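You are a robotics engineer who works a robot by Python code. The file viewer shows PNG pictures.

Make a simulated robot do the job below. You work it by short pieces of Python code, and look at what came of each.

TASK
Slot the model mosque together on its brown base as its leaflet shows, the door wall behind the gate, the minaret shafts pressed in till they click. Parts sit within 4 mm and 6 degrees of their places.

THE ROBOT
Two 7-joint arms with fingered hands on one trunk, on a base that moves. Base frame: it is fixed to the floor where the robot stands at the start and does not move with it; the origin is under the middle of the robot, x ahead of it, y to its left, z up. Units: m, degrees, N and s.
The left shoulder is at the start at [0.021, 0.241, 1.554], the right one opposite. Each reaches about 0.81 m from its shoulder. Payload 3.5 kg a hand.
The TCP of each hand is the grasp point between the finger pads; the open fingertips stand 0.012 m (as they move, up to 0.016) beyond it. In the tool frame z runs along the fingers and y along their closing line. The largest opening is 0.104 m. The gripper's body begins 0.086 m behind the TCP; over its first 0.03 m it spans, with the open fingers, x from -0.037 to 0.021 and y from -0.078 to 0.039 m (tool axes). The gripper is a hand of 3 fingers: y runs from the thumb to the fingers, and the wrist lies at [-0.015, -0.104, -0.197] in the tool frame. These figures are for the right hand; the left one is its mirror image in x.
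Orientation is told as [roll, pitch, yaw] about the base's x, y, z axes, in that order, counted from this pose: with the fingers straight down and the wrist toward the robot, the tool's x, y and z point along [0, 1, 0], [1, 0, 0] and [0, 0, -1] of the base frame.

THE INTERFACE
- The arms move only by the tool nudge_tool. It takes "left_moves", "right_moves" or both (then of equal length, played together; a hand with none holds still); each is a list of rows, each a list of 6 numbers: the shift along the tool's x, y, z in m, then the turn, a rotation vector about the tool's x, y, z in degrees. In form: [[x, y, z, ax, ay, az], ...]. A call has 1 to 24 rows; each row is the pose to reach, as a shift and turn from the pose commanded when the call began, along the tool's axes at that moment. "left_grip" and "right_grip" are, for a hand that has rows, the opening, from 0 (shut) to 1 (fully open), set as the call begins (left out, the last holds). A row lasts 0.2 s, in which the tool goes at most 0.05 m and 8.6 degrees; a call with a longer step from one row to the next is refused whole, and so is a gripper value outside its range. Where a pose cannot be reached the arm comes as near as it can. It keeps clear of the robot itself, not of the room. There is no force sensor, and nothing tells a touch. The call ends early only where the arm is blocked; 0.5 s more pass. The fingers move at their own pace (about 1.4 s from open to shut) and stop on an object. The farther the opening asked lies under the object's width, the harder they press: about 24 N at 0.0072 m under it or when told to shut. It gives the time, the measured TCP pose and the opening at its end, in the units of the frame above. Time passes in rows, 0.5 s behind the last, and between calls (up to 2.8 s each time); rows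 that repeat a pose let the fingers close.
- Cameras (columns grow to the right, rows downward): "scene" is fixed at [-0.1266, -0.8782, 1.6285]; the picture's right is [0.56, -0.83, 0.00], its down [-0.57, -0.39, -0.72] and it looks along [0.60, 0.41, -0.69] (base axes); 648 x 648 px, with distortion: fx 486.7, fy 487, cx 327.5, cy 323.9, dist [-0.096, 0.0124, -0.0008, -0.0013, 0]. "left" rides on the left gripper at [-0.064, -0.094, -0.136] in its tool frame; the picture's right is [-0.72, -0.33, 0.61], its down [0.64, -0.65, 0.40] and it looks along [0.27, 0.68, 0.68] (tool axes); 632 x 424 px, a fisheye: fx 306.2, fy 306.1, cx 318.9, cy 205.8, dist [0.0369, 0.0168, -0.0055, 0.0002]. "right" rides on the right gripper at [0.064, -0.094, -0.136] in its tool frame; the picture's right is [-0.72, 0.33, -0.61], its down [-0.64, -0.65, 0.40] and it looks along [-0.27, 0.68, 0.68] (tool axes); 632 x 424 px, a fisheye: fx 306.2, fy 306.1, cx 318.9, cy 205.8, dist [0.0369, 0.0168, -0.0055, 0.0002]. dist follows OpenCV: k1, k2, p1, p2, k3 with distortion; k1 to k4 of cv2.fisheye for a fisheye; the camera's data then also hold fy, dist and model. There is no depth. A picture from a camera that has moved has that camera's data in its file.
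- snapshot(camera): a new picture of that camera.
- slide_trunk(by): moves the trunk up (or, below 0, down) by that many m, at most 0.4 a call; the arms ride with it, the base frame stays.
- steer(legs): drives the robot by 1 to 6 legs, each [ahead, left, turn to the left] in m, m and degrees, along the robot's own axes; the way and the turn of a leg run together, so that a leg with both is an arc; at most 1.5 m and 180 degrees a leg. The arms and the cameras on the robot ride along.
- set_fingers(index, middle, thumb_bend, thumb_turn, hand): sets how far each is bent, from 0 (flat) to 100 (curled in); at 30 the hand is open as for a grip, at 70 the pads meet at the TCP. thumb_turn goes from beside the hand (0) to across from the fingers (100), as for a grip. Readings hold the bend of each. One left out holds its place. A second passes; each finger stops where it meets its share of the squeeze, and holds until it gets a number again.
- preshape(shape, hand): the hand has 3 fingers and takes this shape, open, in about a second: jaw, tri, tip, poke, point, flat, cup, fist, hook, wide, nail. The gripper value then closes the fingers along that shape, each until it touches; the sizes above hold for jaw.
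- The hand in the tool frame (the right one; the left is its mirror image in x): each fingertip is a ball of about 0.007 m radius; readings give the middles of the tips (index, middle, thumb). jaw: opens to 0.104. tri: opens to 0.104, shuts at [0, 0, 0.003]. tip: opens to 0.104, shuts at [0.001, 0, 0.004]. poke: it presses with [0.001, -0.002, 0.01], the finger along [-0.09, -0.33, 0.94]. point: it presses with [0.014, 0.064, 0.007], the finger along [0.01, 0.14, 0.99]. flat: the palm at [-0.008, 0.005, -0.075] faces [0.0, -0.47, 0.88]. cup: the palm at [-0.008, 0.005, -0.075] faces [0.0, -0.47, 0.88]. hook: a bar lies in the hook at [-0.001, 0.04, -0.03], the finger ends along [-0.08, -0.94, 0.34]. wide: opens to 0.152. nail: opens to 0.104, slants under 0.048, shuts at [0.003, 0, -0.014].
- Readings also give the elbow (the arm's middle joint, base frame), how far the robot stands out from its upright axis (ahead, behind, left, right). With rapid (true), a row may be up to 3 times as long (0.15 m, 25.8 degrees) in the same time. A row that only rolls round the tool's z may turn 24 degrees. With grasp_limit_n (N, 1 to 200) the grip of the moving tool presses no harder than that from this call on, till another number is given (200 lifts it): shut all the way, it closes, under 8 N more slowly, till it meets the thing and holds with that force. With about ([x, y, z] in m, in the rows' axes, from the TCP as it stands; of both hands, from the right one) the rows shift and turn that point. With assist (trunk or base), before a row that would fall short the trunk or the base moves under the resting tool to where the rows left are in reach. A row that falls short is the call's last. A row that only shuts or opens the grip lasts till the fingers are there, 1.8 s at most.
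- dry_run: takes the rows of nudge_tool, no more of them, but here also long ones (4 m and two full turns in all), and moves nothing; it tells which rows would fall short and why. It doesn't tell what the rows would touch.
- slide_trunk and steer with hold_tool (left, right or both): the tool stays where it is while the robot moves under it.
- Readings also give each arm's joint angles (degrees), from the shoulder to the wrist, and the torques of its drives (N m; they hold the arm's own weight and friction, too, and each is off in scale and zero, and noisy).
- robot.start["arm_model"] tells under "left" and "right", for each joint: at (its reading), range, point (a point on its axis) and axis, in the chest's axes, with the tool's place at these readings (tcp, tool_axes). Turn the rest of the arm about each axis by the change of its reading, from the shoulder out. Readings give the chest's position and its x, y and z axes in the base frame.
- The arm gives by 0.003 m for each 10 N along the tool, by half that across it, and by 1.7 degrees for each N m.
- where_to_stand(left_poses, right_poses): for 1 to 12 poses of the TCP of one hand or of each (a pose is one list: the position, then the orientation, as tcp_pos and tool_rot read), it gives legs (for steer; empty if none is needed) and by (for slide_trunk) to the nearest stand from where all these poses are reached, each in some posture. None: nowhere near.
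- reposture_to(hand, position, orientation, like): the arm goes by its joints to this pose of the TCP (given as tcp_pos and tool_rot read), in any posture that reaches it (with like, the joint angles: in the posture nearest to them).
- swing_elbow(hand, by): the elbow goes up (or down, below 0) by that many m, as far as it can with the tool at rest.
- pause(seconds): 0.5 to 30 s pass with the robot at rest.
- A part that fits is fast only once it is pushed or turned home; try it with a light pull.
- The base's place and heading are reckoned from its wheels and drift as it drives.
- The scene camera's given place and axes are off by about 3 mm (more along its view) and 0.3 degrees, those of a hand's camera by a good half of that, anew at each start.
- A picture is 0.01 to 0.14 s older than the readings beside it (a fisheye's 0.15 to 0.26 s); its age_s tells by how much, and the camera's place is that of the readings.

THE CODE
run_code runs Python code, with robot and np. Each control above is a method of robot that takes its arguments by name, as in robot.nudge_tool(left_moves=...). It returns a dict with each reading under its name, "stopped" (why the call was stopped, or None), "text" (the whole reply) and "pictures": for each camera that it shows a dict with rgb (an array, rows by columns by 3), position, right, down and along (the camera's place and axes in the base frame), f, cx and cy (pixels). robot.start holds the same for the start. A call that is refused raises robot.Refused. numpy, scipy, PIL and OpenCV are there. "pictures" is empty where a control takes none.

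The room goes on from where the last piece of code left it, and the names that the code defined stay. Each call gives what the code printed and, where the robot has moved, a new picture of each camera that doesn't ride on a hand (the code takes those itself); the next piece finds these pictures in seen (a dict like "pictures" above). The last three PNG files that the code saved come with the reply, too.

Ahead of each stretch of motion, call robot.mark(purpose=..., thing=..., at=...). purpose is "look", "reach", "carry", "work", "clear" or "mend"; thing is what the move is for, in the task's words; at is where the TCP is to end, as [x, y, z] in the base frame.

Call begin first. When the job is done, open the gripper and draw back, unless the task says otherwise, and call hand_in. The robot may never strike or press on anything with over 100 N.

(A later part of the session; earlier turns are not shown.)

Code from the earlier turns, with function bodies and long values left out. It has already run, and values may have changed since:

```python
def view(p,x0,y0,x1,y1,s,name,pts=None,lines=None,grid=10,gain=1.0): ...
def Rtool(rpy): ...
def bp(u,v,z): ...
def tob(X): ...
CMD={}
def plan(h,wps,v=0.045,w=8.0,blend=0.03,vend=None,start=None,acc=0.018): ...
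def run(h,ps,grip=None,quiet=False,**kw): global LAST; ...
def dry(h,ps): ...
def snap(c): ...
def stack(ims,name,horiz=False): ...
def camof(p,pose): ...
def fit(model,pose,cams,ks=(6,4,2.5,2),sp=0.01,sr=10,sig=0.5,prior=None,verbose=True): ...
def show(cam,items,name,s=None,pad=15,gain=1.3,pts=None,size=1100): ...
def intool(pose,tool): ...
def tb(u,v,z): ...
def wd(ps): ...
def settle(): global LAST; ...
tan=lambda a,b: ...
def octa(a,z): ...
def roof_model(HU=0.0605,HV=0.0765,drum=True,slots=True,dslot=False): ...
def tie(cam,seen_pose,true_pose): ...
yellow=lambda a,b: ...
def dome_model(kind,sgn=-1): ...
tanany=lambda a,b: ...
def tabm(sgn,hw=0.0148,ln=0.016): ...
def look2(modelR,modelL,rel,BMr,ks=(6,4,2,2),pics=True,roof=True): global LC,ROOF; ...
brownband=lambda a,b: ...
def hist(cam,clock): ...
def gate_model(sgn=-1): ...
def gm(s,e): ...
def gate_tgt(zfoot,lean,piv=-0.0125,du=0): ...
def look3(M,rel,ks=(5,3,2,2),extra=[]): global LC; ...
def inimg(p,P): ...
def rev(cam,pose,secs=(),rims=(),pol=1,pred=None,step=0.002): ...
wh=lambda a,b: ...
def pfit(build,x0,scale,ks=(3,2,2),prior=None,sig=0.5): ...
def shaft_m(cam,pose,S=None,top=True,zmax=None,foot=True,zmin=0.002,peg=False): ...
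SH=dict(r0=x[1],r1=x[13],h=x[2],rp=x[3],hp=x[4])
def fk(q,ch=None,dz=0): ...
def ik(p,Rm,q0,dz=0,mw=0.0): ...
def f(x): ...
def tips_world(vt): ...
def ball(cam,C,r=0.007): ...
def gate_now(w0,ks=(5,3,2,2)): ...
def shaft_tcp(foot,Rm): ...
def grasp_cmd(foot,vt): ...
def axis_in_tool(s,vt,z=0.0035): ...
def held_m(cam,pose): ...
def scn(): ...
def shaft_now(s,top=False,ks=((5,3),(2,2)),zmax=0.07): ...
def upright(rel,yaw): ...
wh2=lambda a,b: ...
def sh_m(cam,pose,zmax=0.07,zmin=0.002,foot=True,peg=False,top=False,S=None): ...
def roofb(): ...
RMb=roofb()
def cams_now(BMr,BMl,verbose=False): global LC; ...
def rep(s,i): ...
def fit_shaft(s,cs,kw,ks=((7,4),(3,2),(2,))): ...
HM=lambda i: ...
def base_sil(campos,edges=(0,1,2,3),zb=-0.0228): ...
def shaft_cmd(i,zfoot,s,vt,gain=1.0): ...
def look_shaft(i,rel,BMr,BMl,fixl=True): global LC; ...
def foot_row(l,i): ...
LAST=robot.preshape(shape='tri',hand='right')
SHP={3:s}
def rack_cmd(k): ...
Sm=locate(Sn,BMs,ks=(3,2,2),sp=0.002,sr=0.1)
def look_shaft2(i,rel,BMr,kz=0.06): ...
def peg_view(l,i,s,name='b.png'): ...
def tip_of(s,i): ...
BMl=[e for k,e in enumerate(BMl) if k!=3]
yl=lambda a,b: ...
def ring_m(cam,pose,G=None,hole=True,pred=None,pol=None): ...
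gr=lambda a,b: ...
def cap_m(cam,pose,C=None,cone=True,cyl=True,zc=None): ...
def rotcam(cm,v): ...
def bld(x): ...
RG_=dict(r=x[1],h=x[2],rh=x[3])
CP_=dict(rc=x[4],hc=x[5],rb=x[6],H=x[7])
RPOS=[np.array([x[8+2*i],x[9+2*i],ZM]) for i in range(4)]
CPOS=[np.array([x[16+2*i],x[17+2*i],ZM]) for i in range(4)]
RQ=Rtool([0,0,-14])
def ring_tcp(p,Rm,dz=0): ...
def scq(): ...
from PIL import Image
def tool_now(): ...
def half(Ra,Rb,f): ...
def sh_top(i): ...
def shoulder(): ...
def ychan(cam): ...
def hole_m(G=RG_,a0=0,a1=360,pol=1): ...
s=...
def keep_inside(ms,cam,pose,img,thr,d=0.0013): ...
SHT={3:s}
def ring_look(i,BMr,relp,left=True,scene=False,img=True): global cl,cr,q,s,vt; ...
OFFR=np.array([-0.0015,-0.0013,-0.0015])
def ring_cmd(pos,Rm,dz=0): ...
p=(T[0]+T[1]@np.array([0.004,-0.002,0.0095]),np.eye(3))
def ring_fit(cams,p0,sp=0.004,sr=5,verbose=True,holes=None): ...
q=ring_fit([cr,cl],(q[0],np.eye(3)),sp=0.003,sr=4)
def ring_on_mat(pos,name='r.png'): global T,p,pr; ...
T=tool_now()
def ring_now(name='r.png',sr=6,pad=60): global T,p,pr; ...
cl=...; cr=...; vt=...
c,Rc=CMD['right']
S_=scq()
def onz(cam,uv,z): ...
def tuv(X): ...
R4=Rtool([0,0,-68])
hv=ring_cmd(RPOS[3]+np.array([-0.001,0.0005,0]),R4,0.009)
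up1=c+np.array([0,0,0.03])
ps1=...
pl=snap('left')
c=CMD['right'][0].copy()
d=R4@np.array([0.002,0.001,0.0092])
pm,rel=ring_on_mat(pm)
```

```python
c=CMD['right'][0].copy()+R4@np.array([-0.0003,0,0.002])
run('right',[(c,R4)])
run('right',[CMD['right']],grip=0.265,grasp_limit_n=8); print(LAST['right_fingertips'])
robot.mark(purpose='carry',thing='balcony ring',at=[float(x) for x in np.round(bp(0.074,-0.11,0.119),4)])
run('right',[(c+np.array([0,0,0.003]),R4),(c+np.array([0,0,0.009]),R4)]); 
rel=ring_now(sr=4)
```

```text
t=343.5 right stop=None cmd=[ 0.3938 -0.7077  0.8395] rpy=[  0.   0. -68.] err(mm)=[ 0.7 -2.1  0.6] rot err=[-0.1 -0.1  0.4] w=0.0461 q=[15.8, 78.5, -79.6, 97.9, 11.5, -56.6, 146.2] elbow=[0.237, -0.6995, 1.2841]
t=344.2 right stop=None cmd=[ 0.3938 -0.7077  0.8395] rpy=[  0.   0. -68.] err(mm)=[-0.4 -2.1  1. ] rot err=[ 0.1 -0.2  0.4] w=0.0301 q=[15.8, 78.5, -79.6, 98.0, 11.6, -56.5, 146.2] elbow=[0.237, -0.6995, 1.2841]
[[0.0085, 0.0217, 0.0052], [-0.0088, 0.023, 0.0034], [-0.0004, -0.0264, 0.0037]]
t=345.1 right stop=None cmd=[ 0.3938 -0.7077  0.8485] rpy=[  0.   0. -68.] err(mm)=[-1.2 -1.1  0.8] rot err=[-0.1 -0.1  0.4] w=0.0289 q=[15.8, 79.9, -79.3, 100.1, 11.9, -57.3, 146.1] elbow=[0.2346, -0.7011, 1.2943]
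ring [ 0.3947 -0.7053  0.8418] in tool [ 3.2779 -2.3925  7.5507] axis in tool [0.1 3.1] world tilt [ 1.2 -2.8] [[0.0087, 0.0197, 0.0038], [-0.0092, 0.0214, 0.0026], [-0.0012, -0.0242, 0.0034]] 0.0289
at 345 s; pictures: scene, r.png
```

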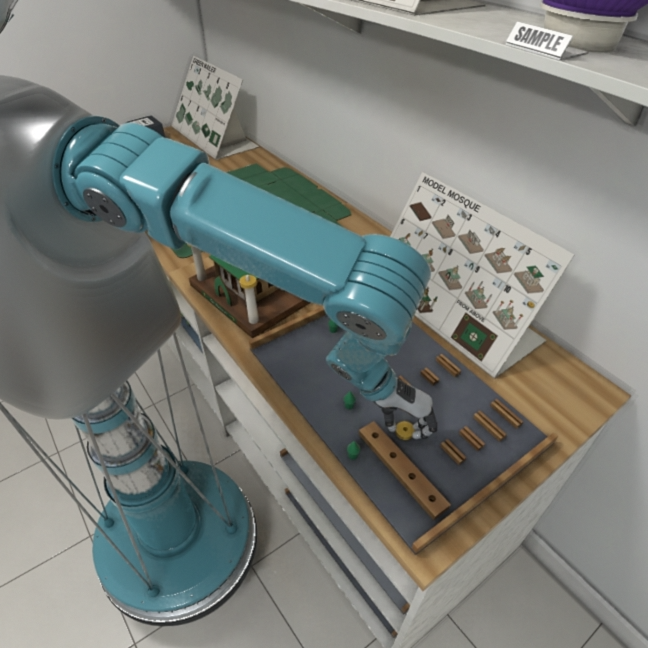

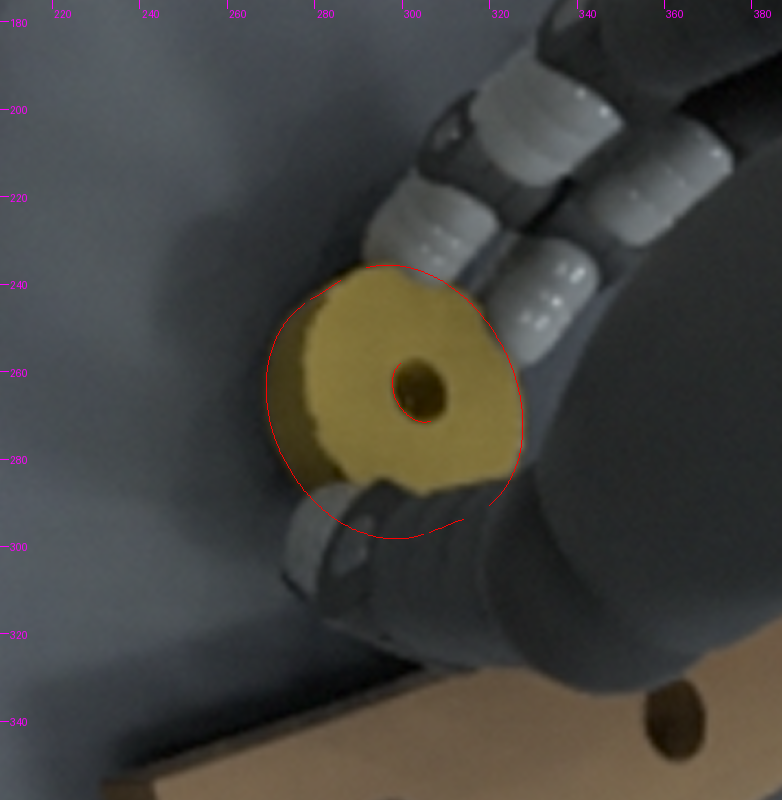

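```python
TO=np.array([-0.0035,-0.002,-0.002])
RB=Rtool([0,0,-12]); Rh=half(RB,upright(rel,-12),0.4)
relp=np.array([0.003,-0.0012,0.0092])
hov=sh_top(2)+np.array([0,0,0.027])-Rh@relp-TO
c=CMD['right'][0].copy()
wps=[(c+np.array([0.004,0.004,0.05]),R4,0.03),(tb(0.655,-0.38,0.955),Rtool([0,0,-45])),(bp(0.07,-0.16,0.16),Rtool([0,0,-16])),(hov+np.array([0,0,0.011]),Rh),(hov,Rh,0.008)]
ps=plan('right',wps,v=0.042)
print(len(ps),wd(ps)); 
for a in ps: print(tob(a[0])[0].round(3), end=' ')
assert wd(ps).min()>=0.26
run('right',ps); settle()
pr=snap('right')
Image.fromarray(pr['rgb']).resize((1264,848),Image.LANCZOS).save('r.png')
pl=snap('left'); Image.fromarray(pl['rgb'][80:380,330:632]).resize((906,900),Image.LANCZOS).save('l.png')
```

```text
15 [0.4  0.38 0.36 0.34 0.33 0.32 0.32 0.32 0.33 0.34 0.35 0.37 0.38 0.39 0.4 ]
[-0.049 -0.549  0.02 ] [-0.045 -0.541  0.05 ] [-0.032 -0.509  0.07 ] [-0.018 -0.473  0.086] [-0.005 -0.438  0.102] [ 0.007 -0.401  0.114] [ 0.017 -0.361  0.121] [ 0.028 -0.322  0.129] [ 0.038 -0.283  0.136] [ 0.048 -0.244  0.144] [ 0.058 -0.205  0.151] [ 0.068 -0.166  0.158] [ 0.074 -0.13   0.159] [ 0.076 -0.111  0.156] [ 0.077 -0.111  0.148] t=348.4 right stop=None cmd=[ 0.6118 -0.3057  0.9931] rpy=[  0.1  -1.2 -12. ] err(mm)=[-2.1  0.1 -2.2] rot err=[-0.1 -0.   0.4] w=0.0286 q=[52.4, 38.9, -75.1, 106.0, 19.8, -83.8, 86.5] elbow=[0.392, -0.5526, 1.2145]
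t=348.9 right stop=None cmd=[ 0.6118 -0.3057  0.9931] rpy=[  0.1  -1.2 -12. ] err(mm)=[-2.2 -0.1 -2.2] rot err=[ 0.  -0.1  0.3] w=0.0286 q=[52.3, 39.0, -75.1, 106.0, 19.8, -83.7, 86.5] elbow=[0.3897, -0.5548, 1.211]
at 349 s; pictures: scene, r.png, l.png
```

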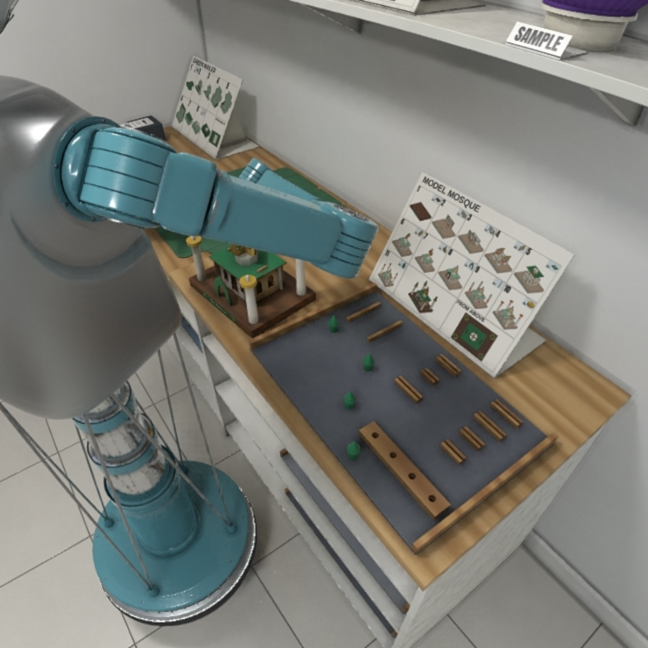

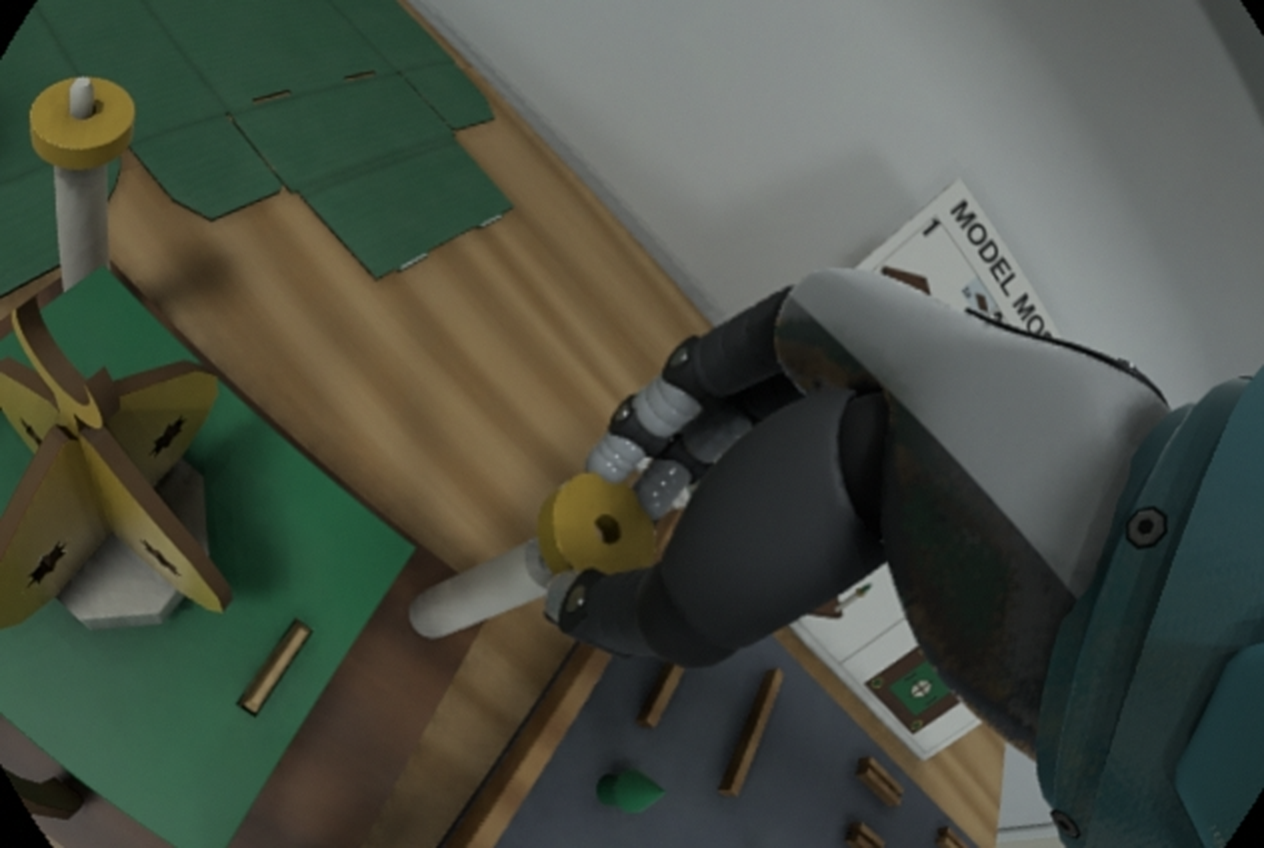

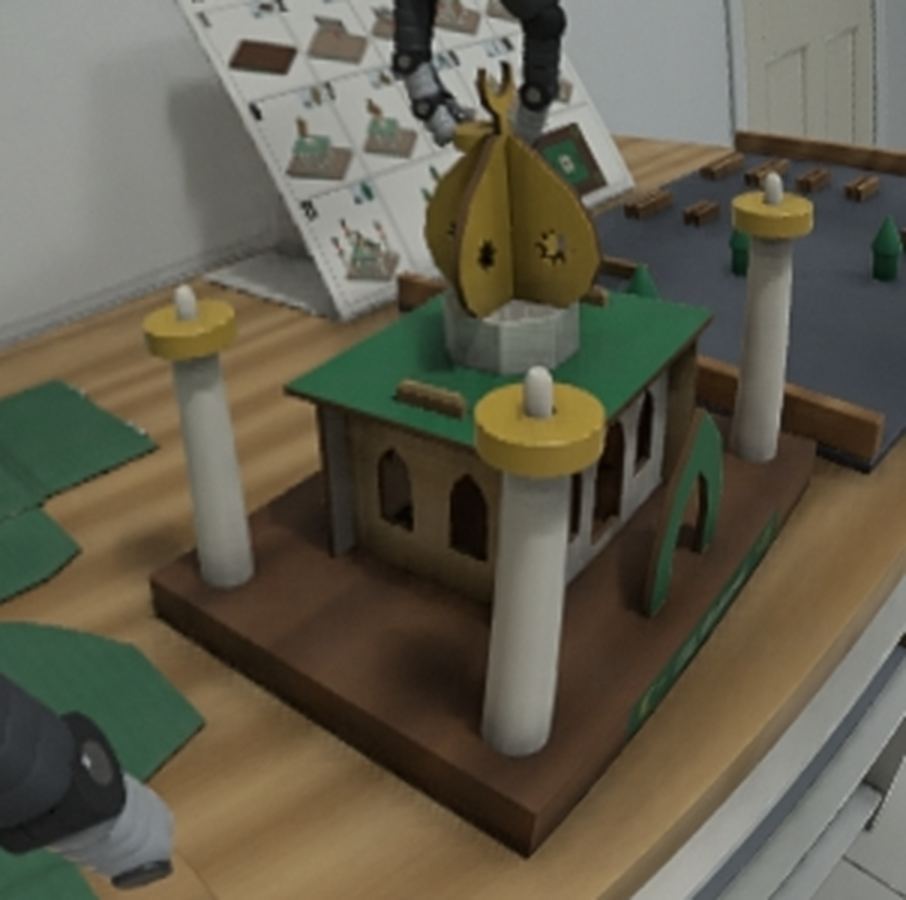

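```python
BMr=base_sil(pr['position'],(0,1))+RMb
def ring_look_R(i,BMr,zt=0.0094,relp=(0.0026,-0.0013)):
    global cr,cl,vt,q,s
    cr,cl,vt=cams_now(BMr,BMl,verbose=True)
    sc_=dict(Sm); sc_['rgb']=snap('scene')['rgb']; sc_.pop('_f',None)
    p0=(vt[0]+vt[1]@np.array([relp[0],relp[1],zt]),np.eye(3))
    q=ring_fit([cr],p0,sp=0.003,sr=2,holes=[1])
    hc=q[0]+q[1][:,2]*RG_['h']; ray=hc-cr['position']
    zt_top=zt-RG_['h']; cz=vt[1][:,2]
    lam=(zt_top-cz@(cr['position']-vt[0]))/(cz@ray); hc2=cr['position']+lam*ray
    s0=SHT.get(i,SHP[i]); s=s0
    for it in range(2):
        s=fit([sh_m(cr,s,zmax=0.095),sh_m(sc_,s,zmax=0.075)],s,[cr,sc_],ks=(3,2),sp=0.001,sr=0.7,prior=s0,verbose=it==1)
    top_=s[0]+s[1][:,2]*SH['h']
    print('shaft',tob(s[0])[0]*1000,np.degrees(s[1][:2,2]).round(1))
    print('free: ring-shoulder',((q[0]-top_)*1000).round(1),'tilt',np.degrees(q[1][:2,2]).round(1),'in tool',(intool(q,vt)[0]*1000).round(1))
    d=hc2-np.array([0,0,RG_['h']])-top_
    print('depth prior: ring-shoulder',(d*1000).round(1),'tau',LAST['right_joint torques'][:4])
    ims=[show(c,[(ring_m(c,q)+hole_m(),q),(sh_m(c,s,zmax=0.105,top=True,zmin=0.05,foot=False),s)],'t.png',pad=12,size=650) for c in (cr,cl,sc_)]
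    stack(ims,'r.png',horiz=True)
    return d
d=ring_look_R(2,BMr)
```

```text
fit n [164] mad px [0.1] sd mm [0.08 0.09 0.17] deg [0.06 0.07 0.05]
   model seen off by [ 0.41 -0.7   2.56] [-0.3   0.52 -0.55]
  fit n [182] mad px [0.07] sd mm [0.22 0.3  0.19] deg [0.09 0.08 0.1 ]
   model seen off by [-0.05 -0.03 -0.03] [-0.01  0.02  0.  ]
tool err [-2.5  -1.08 -4.27] [ 0.3  -0.52  0.55]
  fit n [54, 27] mad px [0.22, 0.27] sd mm [0.44 0.34 0.61] deg [0.71 0.83 2.  ]
  fit n [120, 100] mad px [0.16, 0.13] sd mm [0.13 0.13 0.35] deg [0.21 0.21 0.7 ]
shaft [  73.5797 -109.7967    0.9706] [-0.5 -0.3]
free: ring-shoulder [-0.1  1.6 26. ] tilt [1.4 0.5] in tool [ 3.2 -2.2  8.1]
depth prior: ring-shoulder [ 0.9  0.9 24.8] tau [10.02, 2.01, 5.23, 3.43]
at 349 s; pictures: t.png, r.png
```

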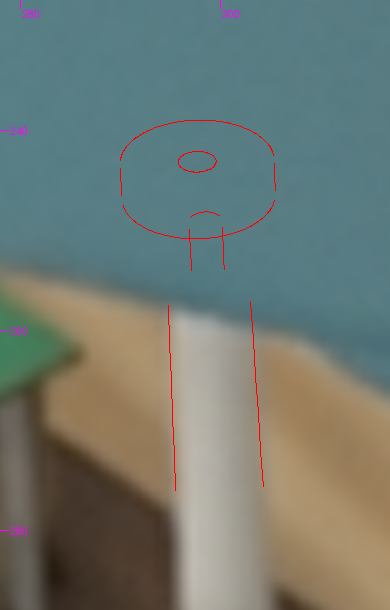

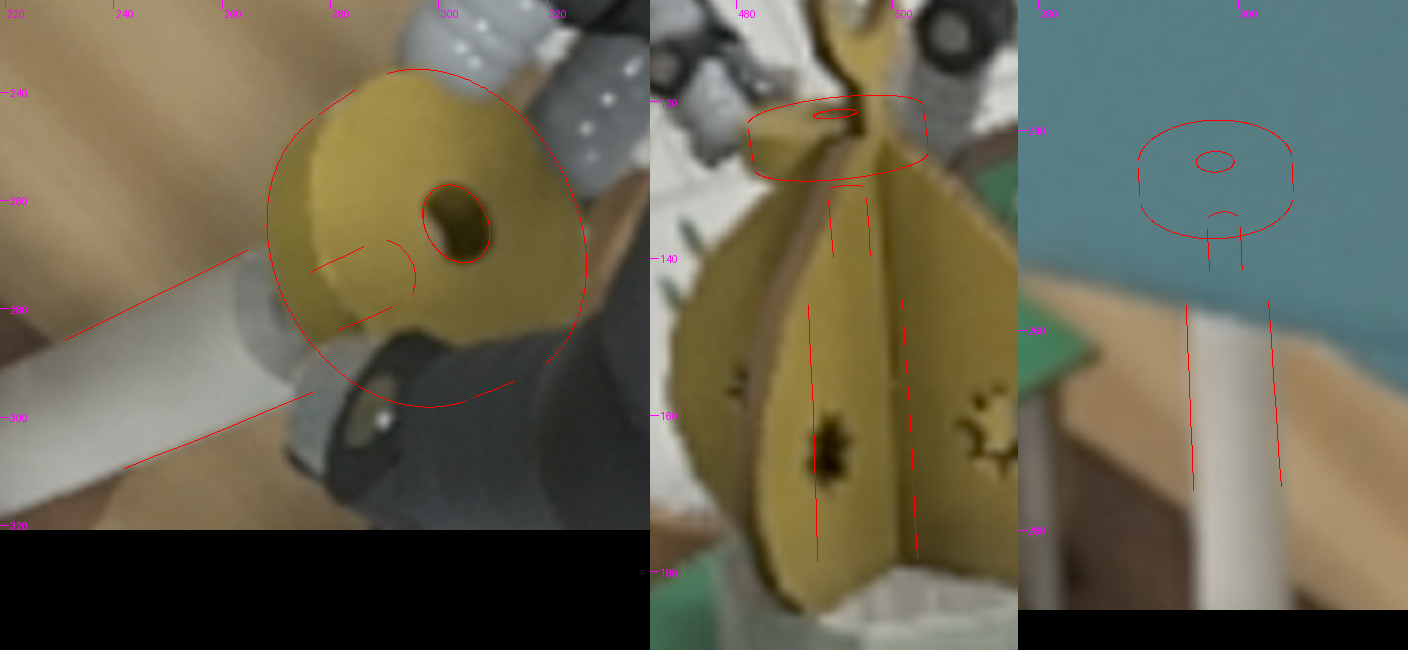

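```python
SHT[2]=s
c,Rc=CMD['right']
run('right',[(c+np.array([-0.0005,-0.001,-z]),Rc) for z in (0.002,0.005,0.008,0.010)]); settle()
d=ring_look_R(2,BMr)
```

```text
t=350.2 right stop=None cmd=[ 0.6113 -0.3067  0.9831] rpy=[  0.1  -1.2 -12. ] err(mm)=[-1.7  0.5 -1. ] rot err=[ 0.  -0.1  0.3] w=0.0286 q=[51.5, 38.8, -75.4, 105.2, 18.8, -82.7, 86.9] elbow=[0.3889, -0.5546, 1.2074]
t=350.7 right stop=None cmd=[ 0.6113 -0.3067  0.9831] rpy=[  0.1  -1.2 -12. ] err(mm)=[-1.7  0.5 -1.1] rot err=[ 0.  -0.1  0.3] w=0.0286 q=[51.4, 38.8, -75.4, 105.2, 18.8, -82.7, 86.9] elbow=[0.3889, -0.5546, 1.2074]
  fit n [133] mad px [0.12] sd mm [0.13 0.09 0.17] deg [0.06 0.12 0.05]
   model seen off by [ 0.87 -0.91  1.33] [-0.32  0.5  -0.53]
  fit n [182] mad px [0.08] sd mm [0.22 0.3  0.19] deg [0.09 0.08 0.1 ]
   model seen off by [-0.04  0.1   0.07] [ 0.01 -0.   -0.01]
tool err [-2.89 -0.92 -3.13] [ 0.32 -0.5   0.53]
  fit n [57, 30] mad px [0.18, 0.2] sd mm [0.38 0.31 0.52] deg [0.63 0.74 2.  ]
  fit n [120, 100] mad px [0.13, 0.13] sd mm [0.13 0.12 0.34] deg [0.2  0.21 0.7 ]
shaft [  73.5724 -109.8365    0.9492] [-0.5 -0.3]
free: ring-shoulder [-0.8  0.1 16.8] tilt [0.7 1.5] in tool [ 2.6 -1.9  8.5]
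depth prior: ring-shoulder [-0.1 -0.2 15.9] tau [9.93, 1.71, 4.92, 3.41]
at 351 s; pictures: scene, t.png, r.png
```

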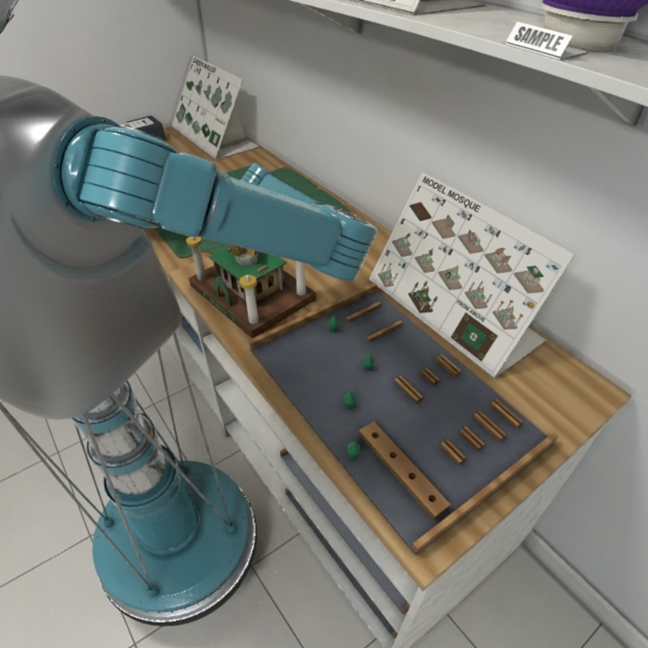

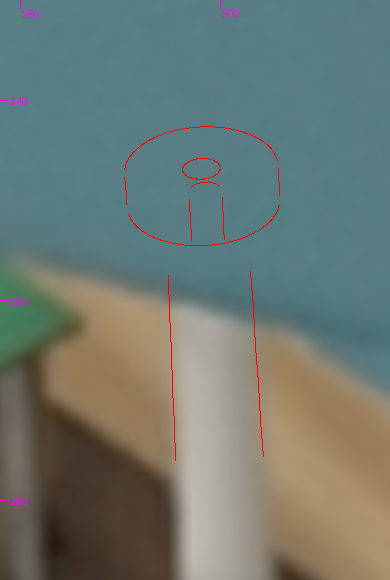

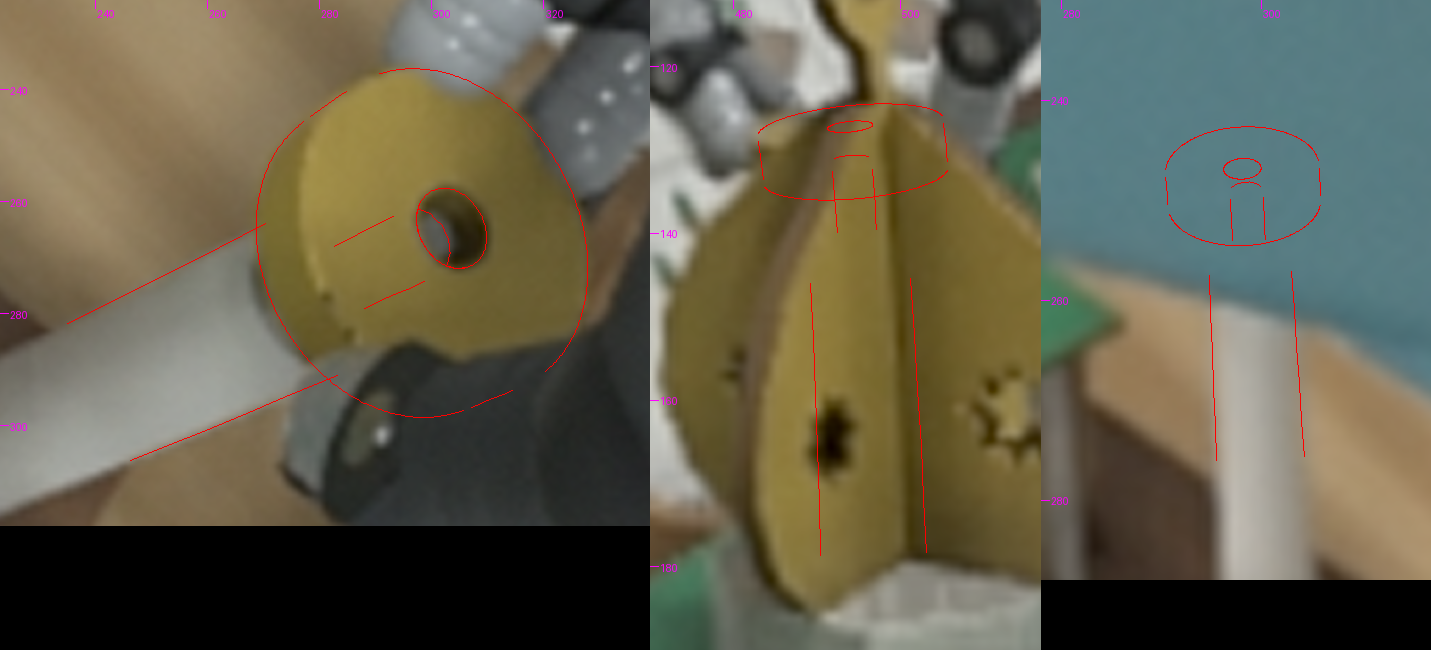

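```python
c,Rc=CMD['right']
run('right',[(c+np.array([0.0003,0,-z]),Rc) for z in (0.004,0.009,0.0135,0.016)]); settle()
d=ring_look_R(2,BMr)
```

```text
t=351.8 right stop=None cmd=[ 0.6116 -0.3067  0.9671] rpy=[  0.1  -1.2 -12. ] err(mm)=[-0.8 -1.2 -0.1] rot err=[ 0.  -0.1  0.3] w=0.0286 q=[50.0, 38.1, -75.9, 102.9, 17.2, -80.6, 87.2] elbow=[0.3838, -0.5551, 1.2034]
t=352.3 right stop=None cmd=[ 0.6116 -0.3067  0.9671] rpy=[  0.1  -1.2 -12. ] err(mm)=[-0.9 -1.   0.1] rot err=[ 0.  -0.1  0.3] w=0.0286 q=[50.0, 38.1, -75.9, 102.9, 17.2, -80.6, 87.3] elbow=[0.3838, -0.5551, 1.2034]
  fit n [118] mad px [0.12] sd mm [0.16 0.09 0.17] deg [0.06 0.14 0.05]
   model seen off by [ 0.71 -0.71  1.22] [-0.34  0.54 -0.52]
  fit n [183] mad px [0.07] sd mm [0.21 0.3  0.18] deg [0.09 0.08 0.1 ]
   model seen off by [-0.07 -0.01  0.01] [-0.01  0.01 -0.01]
tool err [-2.67 -1.05 -3.02] [ 0.34 -0.54  0.52]
  fit n [59, 11] mad px [0.14, 0.23] sd mm [0.42 0.33 0.58] deg [0.73 0.83 2.  ]
  fit n [109, 99] mad px [0.1, 0.14] sd mm [0.14 0.12 0.34] deg [0.23 0.23 0.7 ]
shaft [  73.7118 -109.8418    0.9658] [-0.7 -0.2]
free: ring-shoulder [ 0.5 -0.7 -0. ] tilt [1.  2.4] in tool [ 2.2 -1.3  9.5]
depth prior: ring-shoulder [ 0.6 -0.3  0. ] tau [10.26, 1.79, 5.11, 3.47]
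at 352 s; pictures: scene, t.png, r.png
```

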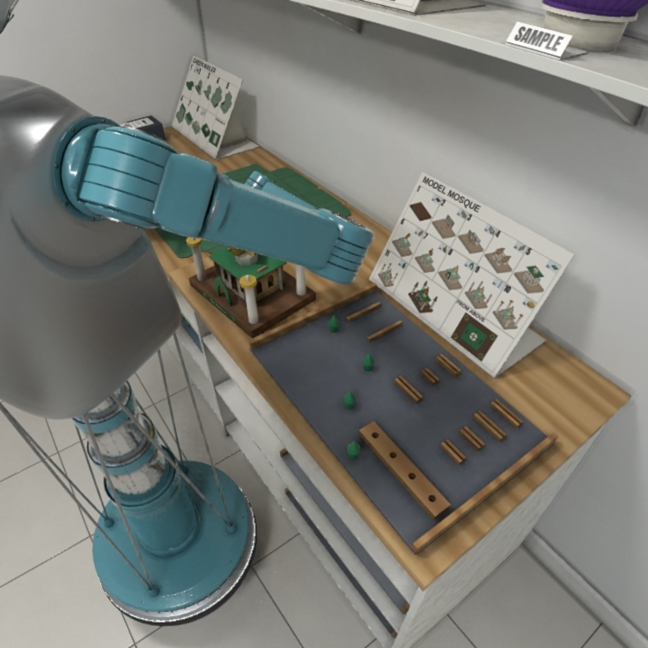

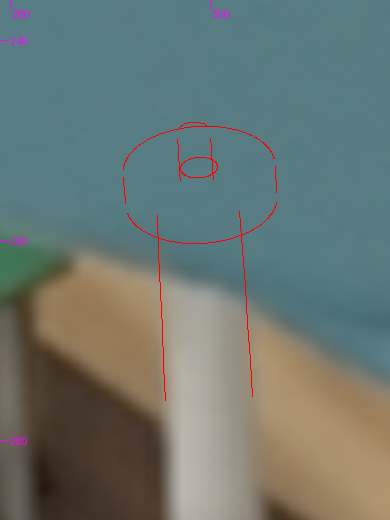

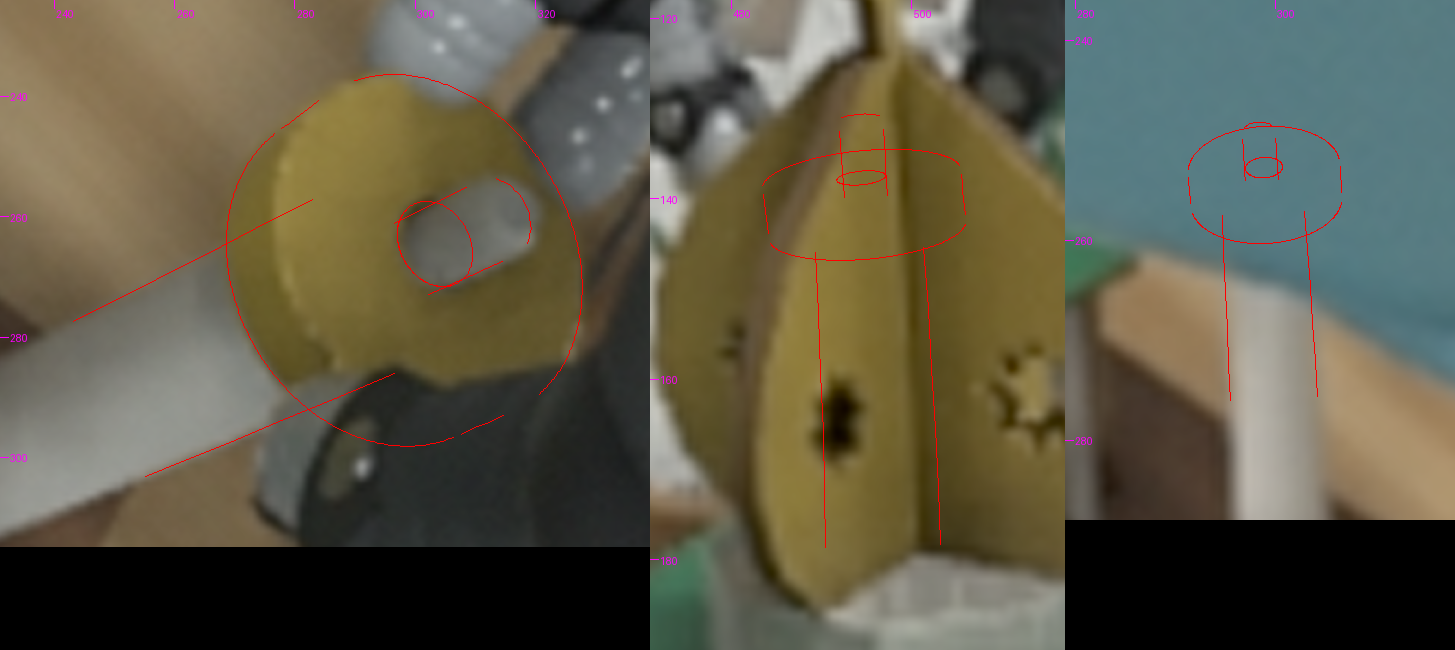

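```python
SHT[2]=s
c,Rc=CMD['right']
robot.mark(purpose='clear',thing='balcony ring',at=[float(x) for x in np.round(c+np.array([0,0,0.045]),4)])
run('right',[CMD['right']],grip=0.46,grasp_limit_n=8)
print(LAST['right_fingertips'])
cr,cl,vt=cams_now(BMr,BMl)
S_=scq()
pts=np.array([CPOS[k] for k in range(4)])
a=view(S_,315,290,415,420,7,'s.png',pts=pts)
view(cr,250,310,480,424,5,'r.png',pts=pts)
print(CP_, CPOS)
```

```text
t=353.8 right stop=None cmd=[ 0.6116 -0.3067  0.9671] rpy=[  0.1  -1.2 -12. ] err(mm)=[-0.8 -1.1  0.1] rot err=[ 0.  -0.1  0.3] w=0.0464 q=[50.0, 38.1, -75.9, 102.9, 17.2, -80.6, 87.3] elbow=[0.3838, -0.5551, 1.2034]
[[0.0093, 0.0308, 0.0051], [-0.0098, 0.0305, 0.0038], [0.0, -0.032, 0.0033]]
tool err [-2.56 -1.11 -2.96] [ 0.35 -0.54  0.53]
{'rc': np.float64(0.008996861419194804), 'hc': np.float64(0.018688139450446697), 'rb': np.float64(0.011894104584681753), 'H': np.float64(0.048237108765440524)} [array([ 0.5562, -0.4362,  0.829 ]), array([ 0.4992, -0.563 ,  0.829 ]), array([ 0.3922, -0.5826,  0.829 ]), array([ 0.3   , -0.6487,  0.829 ])]
at 354 s; pictures: scene, s.png, r.png
```

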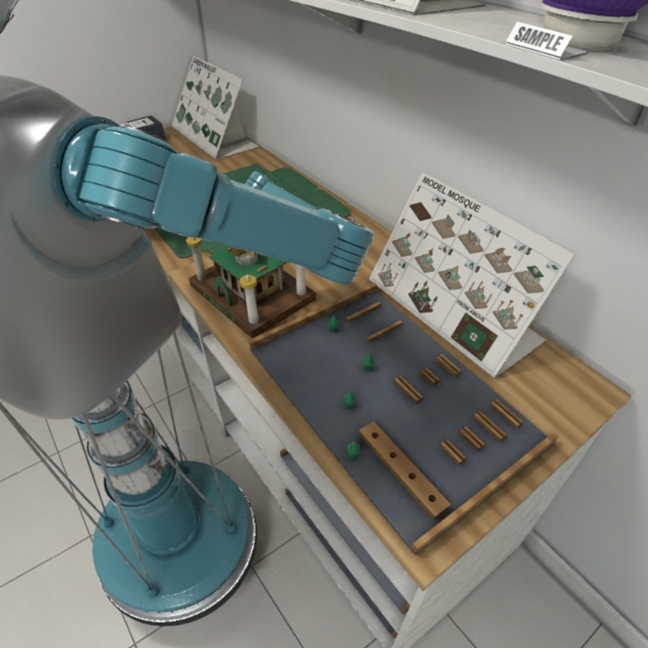

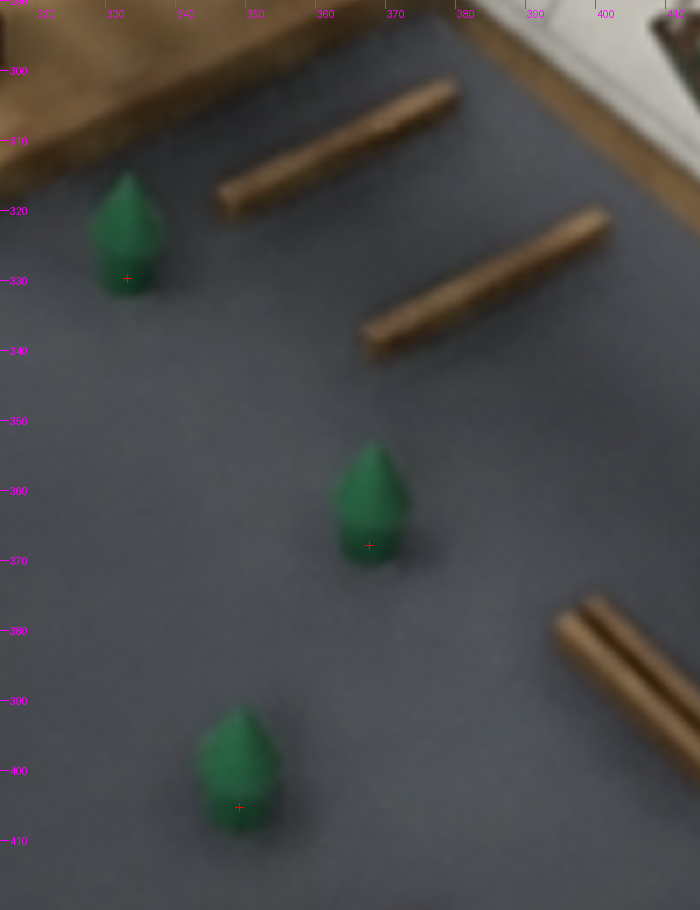

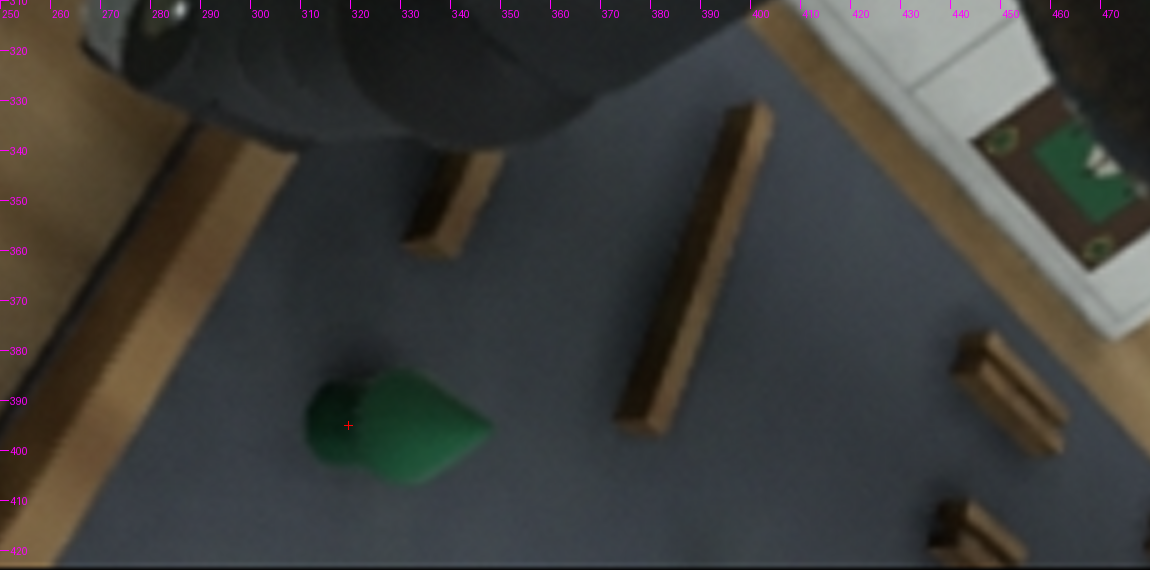

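```python
for uv,z in [((330.5,358.5),0.829),((337,362),0.829),((336,357.5),0.837),((341.5,361),0.837),((373,395.5),0.829),((382,397),0.837)]:
    print(tuv(onz(cr,uv,z)).round(4))
for uv in [(347,318),(367.5,338),(395,379),(400,376)]: print(tuv(onz(S_,uv,0.837)).round(4))
print([tuv(x).round(4) for x in CPOS])
```

```text
[ 0.7187 -0.1952  0.829 ]
[ 0.7207 -0.2051  0.829 ]
[ 0.7197 -0.1958  0.837 ]
[ 0.721  -0.2044  0.837 ]
[ 0.7173 -0.2747  0.829 ]
[ 0.7191 -0.2819  0.837 ]
[ 0.7216 -0.1974  0.837 ]
[ 0.7201 -0.2775  0.837 ]
[ 0.6927 -0.4055  0.837 ]
[ 0.7067 -0.4053  0.837 ]
[array([ 0.6766, -0.2043,  0.829 ]), array([ 0.6696, -0.3432,  0.829 ]), array([ 0.577 , -0.4003,  0.829 ]), array([ 0.5152, -0.4954,  0.829 ])]
at 354 s; pictures: none, as the robot has not moved
```

```python
CHO=np.array([0.0012,-0.0005,0.0135])
def cap_cmd(pos,Rm,dz=0):
    t=np.array([pos[0],pos[1],0.8298+CHO[2]+dz])-Rm@np.array([CHO[0],CHO[1],0]); return t-OFFR
hv=cap_cmd(CPOS[0]+np.array([-0.001,0,0]),RQ,0.009)
up1=c+np.array([0,0,0.03])
ps1=plan('right',[(up1,Rc,0.02),(bp(0.072,-0.165,0.150),RQ),(hv+np.array([0.004,0.012,0.075]),RQ),(hv+np.array([0,0,0.03]),RQ),(hv,RQ,0.012)])
print(len(ps1),wd(ps1))
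for a in ps1: print(tob(a[0])[0].round(3), end=' ')
robot.mark(purpose='reach',thing='minaret cap',at=[float(x) for x in np.round(hv+OFFR-np.array([0,0,0.009]),4)])
run('right',ps1[:3]); 
run('right',ps1[3:],grip=0.37) if False else None
```

```text
9 [0.4  0.39 0.37 0.37 0.37 0.39 0.41 0.42 0.42]
[ 0.077 -0.112  0.137] [ 0.075 -0.127  0.151] [ 0.071 -0.165  0.146] [ 0.063 -0.197  0.121] [ 0.055 -0.227  0.093] [ 0.052 -0.245  0.057] [ 0.051 -0.25   0.032] [ 0.051 -0.25   0.019] [ 0.051 -0.25   0.009] t=354.9 right stop=None cmd=[ 0.5949 -0.3573  0.9907] rpy=[  0.   -0.3 -13.6] err(mm)=[-2.1 -1.3  0.2] rot err=[-0.1 -0.1  0.6] w=0.0474 q=[50.0, 48.5, -74.3, 112.3, 21.2, -81.3, 87.2] elbow=[0.3662, -0.599, 1.2283]
at 355 s; pictures: scene
```

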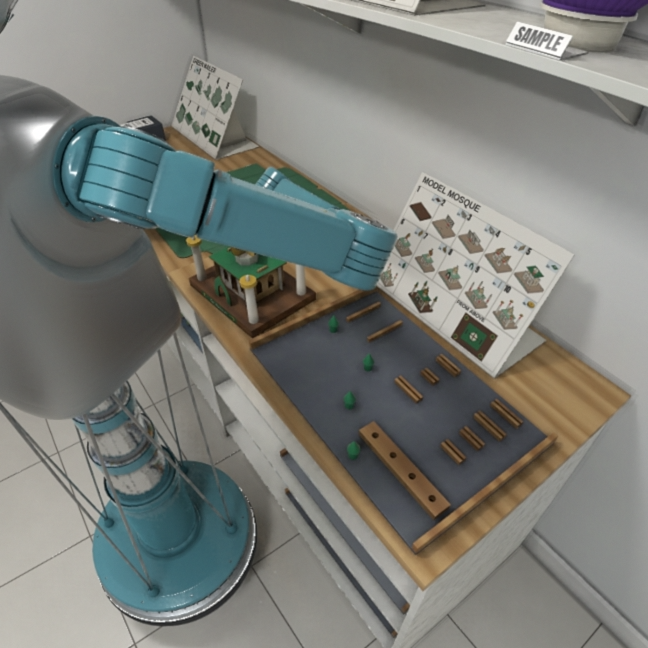

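```python
run('right',ps1[3:],grip=0.37); settle()
def cap_on_mat(pos,name='r.png',scene=True):
    global p,T,pr
    T=tool_now(); pr=camof(snap('right'),T)
    p=(np.array([pos[0],pos[1],0.8298]),np.eye(3))
    for _ in range(4):
        p=fit(cap_m(pr,p),p,[pr],ks=(6,4,2) if _<2 else (2,1.5),sp=0.003,sr=0.3,verbose=_==3)
    ray=p[0]+[0,0,0.02]-np.array(pr['position']); pm=p[0]+ray*(0.8298-p[0][2])/ray[2]
    rel=T[1].T@(pm-T[0]); print('cap',p[0],'on mat',pm,'in tool',rel*1000,'free fit in tool',T[1].T@(p[0]-T[0])*1000,'tcp',T[0],LAST['right_fingertips'])
    if name: show(pr,[(cap_m(pr,p),p)],name,pad=45,size=900,gain=1.6)
    return pm,rel
pm,rel=cap_on_mat(CPOS[0])
```

```text
t=356.5 right stop=None cmd=[ 0.5569 -0.4362  0.8538] rpy=[  0.   0. -14.] err(mm)=[-1.4 -0.7 -0.7] rot err=[0.  0.1 0.2] w=0.0381 q=[34.8, 52.8, -78.7, 97.9, 6.1, -58.5, 96.2] elbow=[0.3144, -0.6228, 1.2002]
t=357.0 right stop=None cmd=[ 0.5569 -0.4362  0.8538] rpy=[  0.   0. -14.] err(mm)=[-1.7 -0.2 -0.2] rot err=[0.  0.1 0.2] w=0.0381 q=[34.7, 52.8, -78.7, 98.1, 6.0, -58.6, 96.2] elbow=[0.3144, -0.6228, 1.2002]
  fit n [69] mad px [0.17] sd mm [0.27 0.29 0.54] deg [0.23 0.22 0.3 ]
cap [ 0.5542 -0.4346  0.8322] on mat [ 0.5554 -0.436   0.8298] in tool [ 0.4509  0.1755 23.7997] free fit in tool [ 1.528  -1.413  21.4422] tcp [ 0.5552 -0.4364  0.8536] [[0.0092, 0.0251, 0.0033], [-0.009, 0.0255, 0.0036], [0.0, -0.0271, 0.0028]]
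at 357 s; pictures: scene, r.png
```

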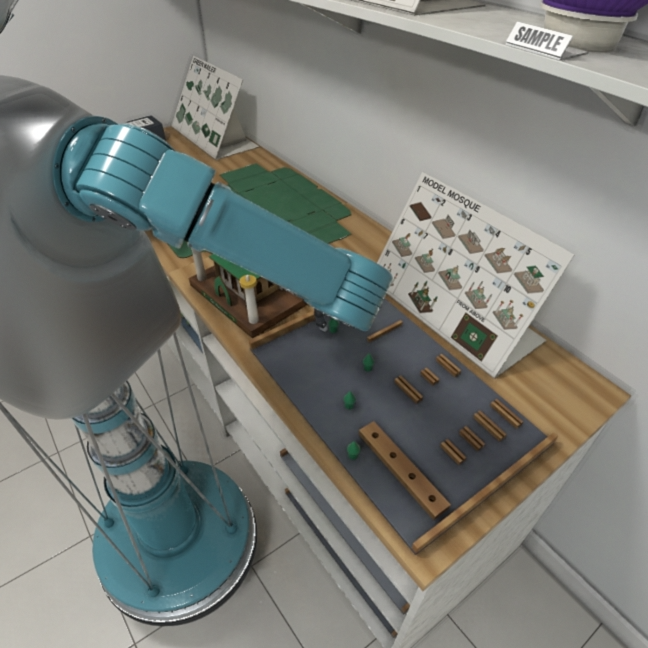

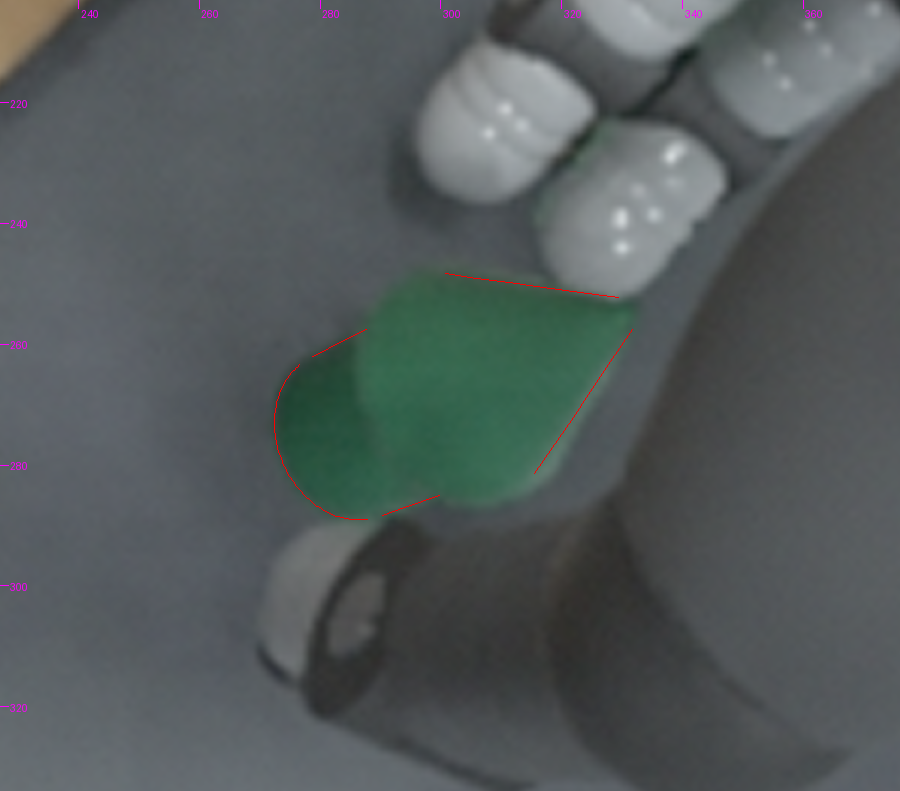

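```python
c=CMD['right'][0].copy(); d=RQ@np.array([-0.0002,0.0,0.0098])
run('right',[(c+d*0.45,RQ),(c+d*0.8,RQ),(c+d,RQ)]); settle()
pm,rel=cap_on_mat(pm)
```

```text
t=357.9 right stop=None cmd=[ 0.5568 -0.4364  0.844 ] rpy=[  0.   0. -14.] err(mm)=[-1.  -3.2  0.1] rot err=[-0.1  0.1  0.2] w=0.0381 q=[34.0, 51.9, -78.7, 95.9, 5.2, -57.2, 96.6] elbow=[0.3138, -0.619, 1.1956]
t=358.4 right stop=None cmd=[ 0.5568 -0.4364  0.844 ] rpy=[  0.   0. -14.] err(mm)=[-0.7 -3.   0.4] rot err=[0.  0.1 0.2] w=0.0381 q=[34.1, 51.9, -78.7, 95.9, 5.2, -57.2, 96.6] elbow=[0.3138, -0.619, 1.1956]
  fit n [69] mad px [0.18] sd mm [0.26 0.27 0.49] deg [0.24 0.23 0.3 ]
cap [ 0.5548 -0.4358  0.8324] on mat [ 0.5564 -0.4375  0.8298] in tool [ 1.9206 -0.1877 14.6003] free fit in tool [ 3.1784 -2.0788 11.9675] tcp [ 0.5561 -0.4394  0.8444] [[0.0092, 0.0251, 0.0033], [-0.009, 0.0255, 0.0036], [0.0, -0.0271, 0.0028]]
at 358 s; pictures: scene, r.png
```

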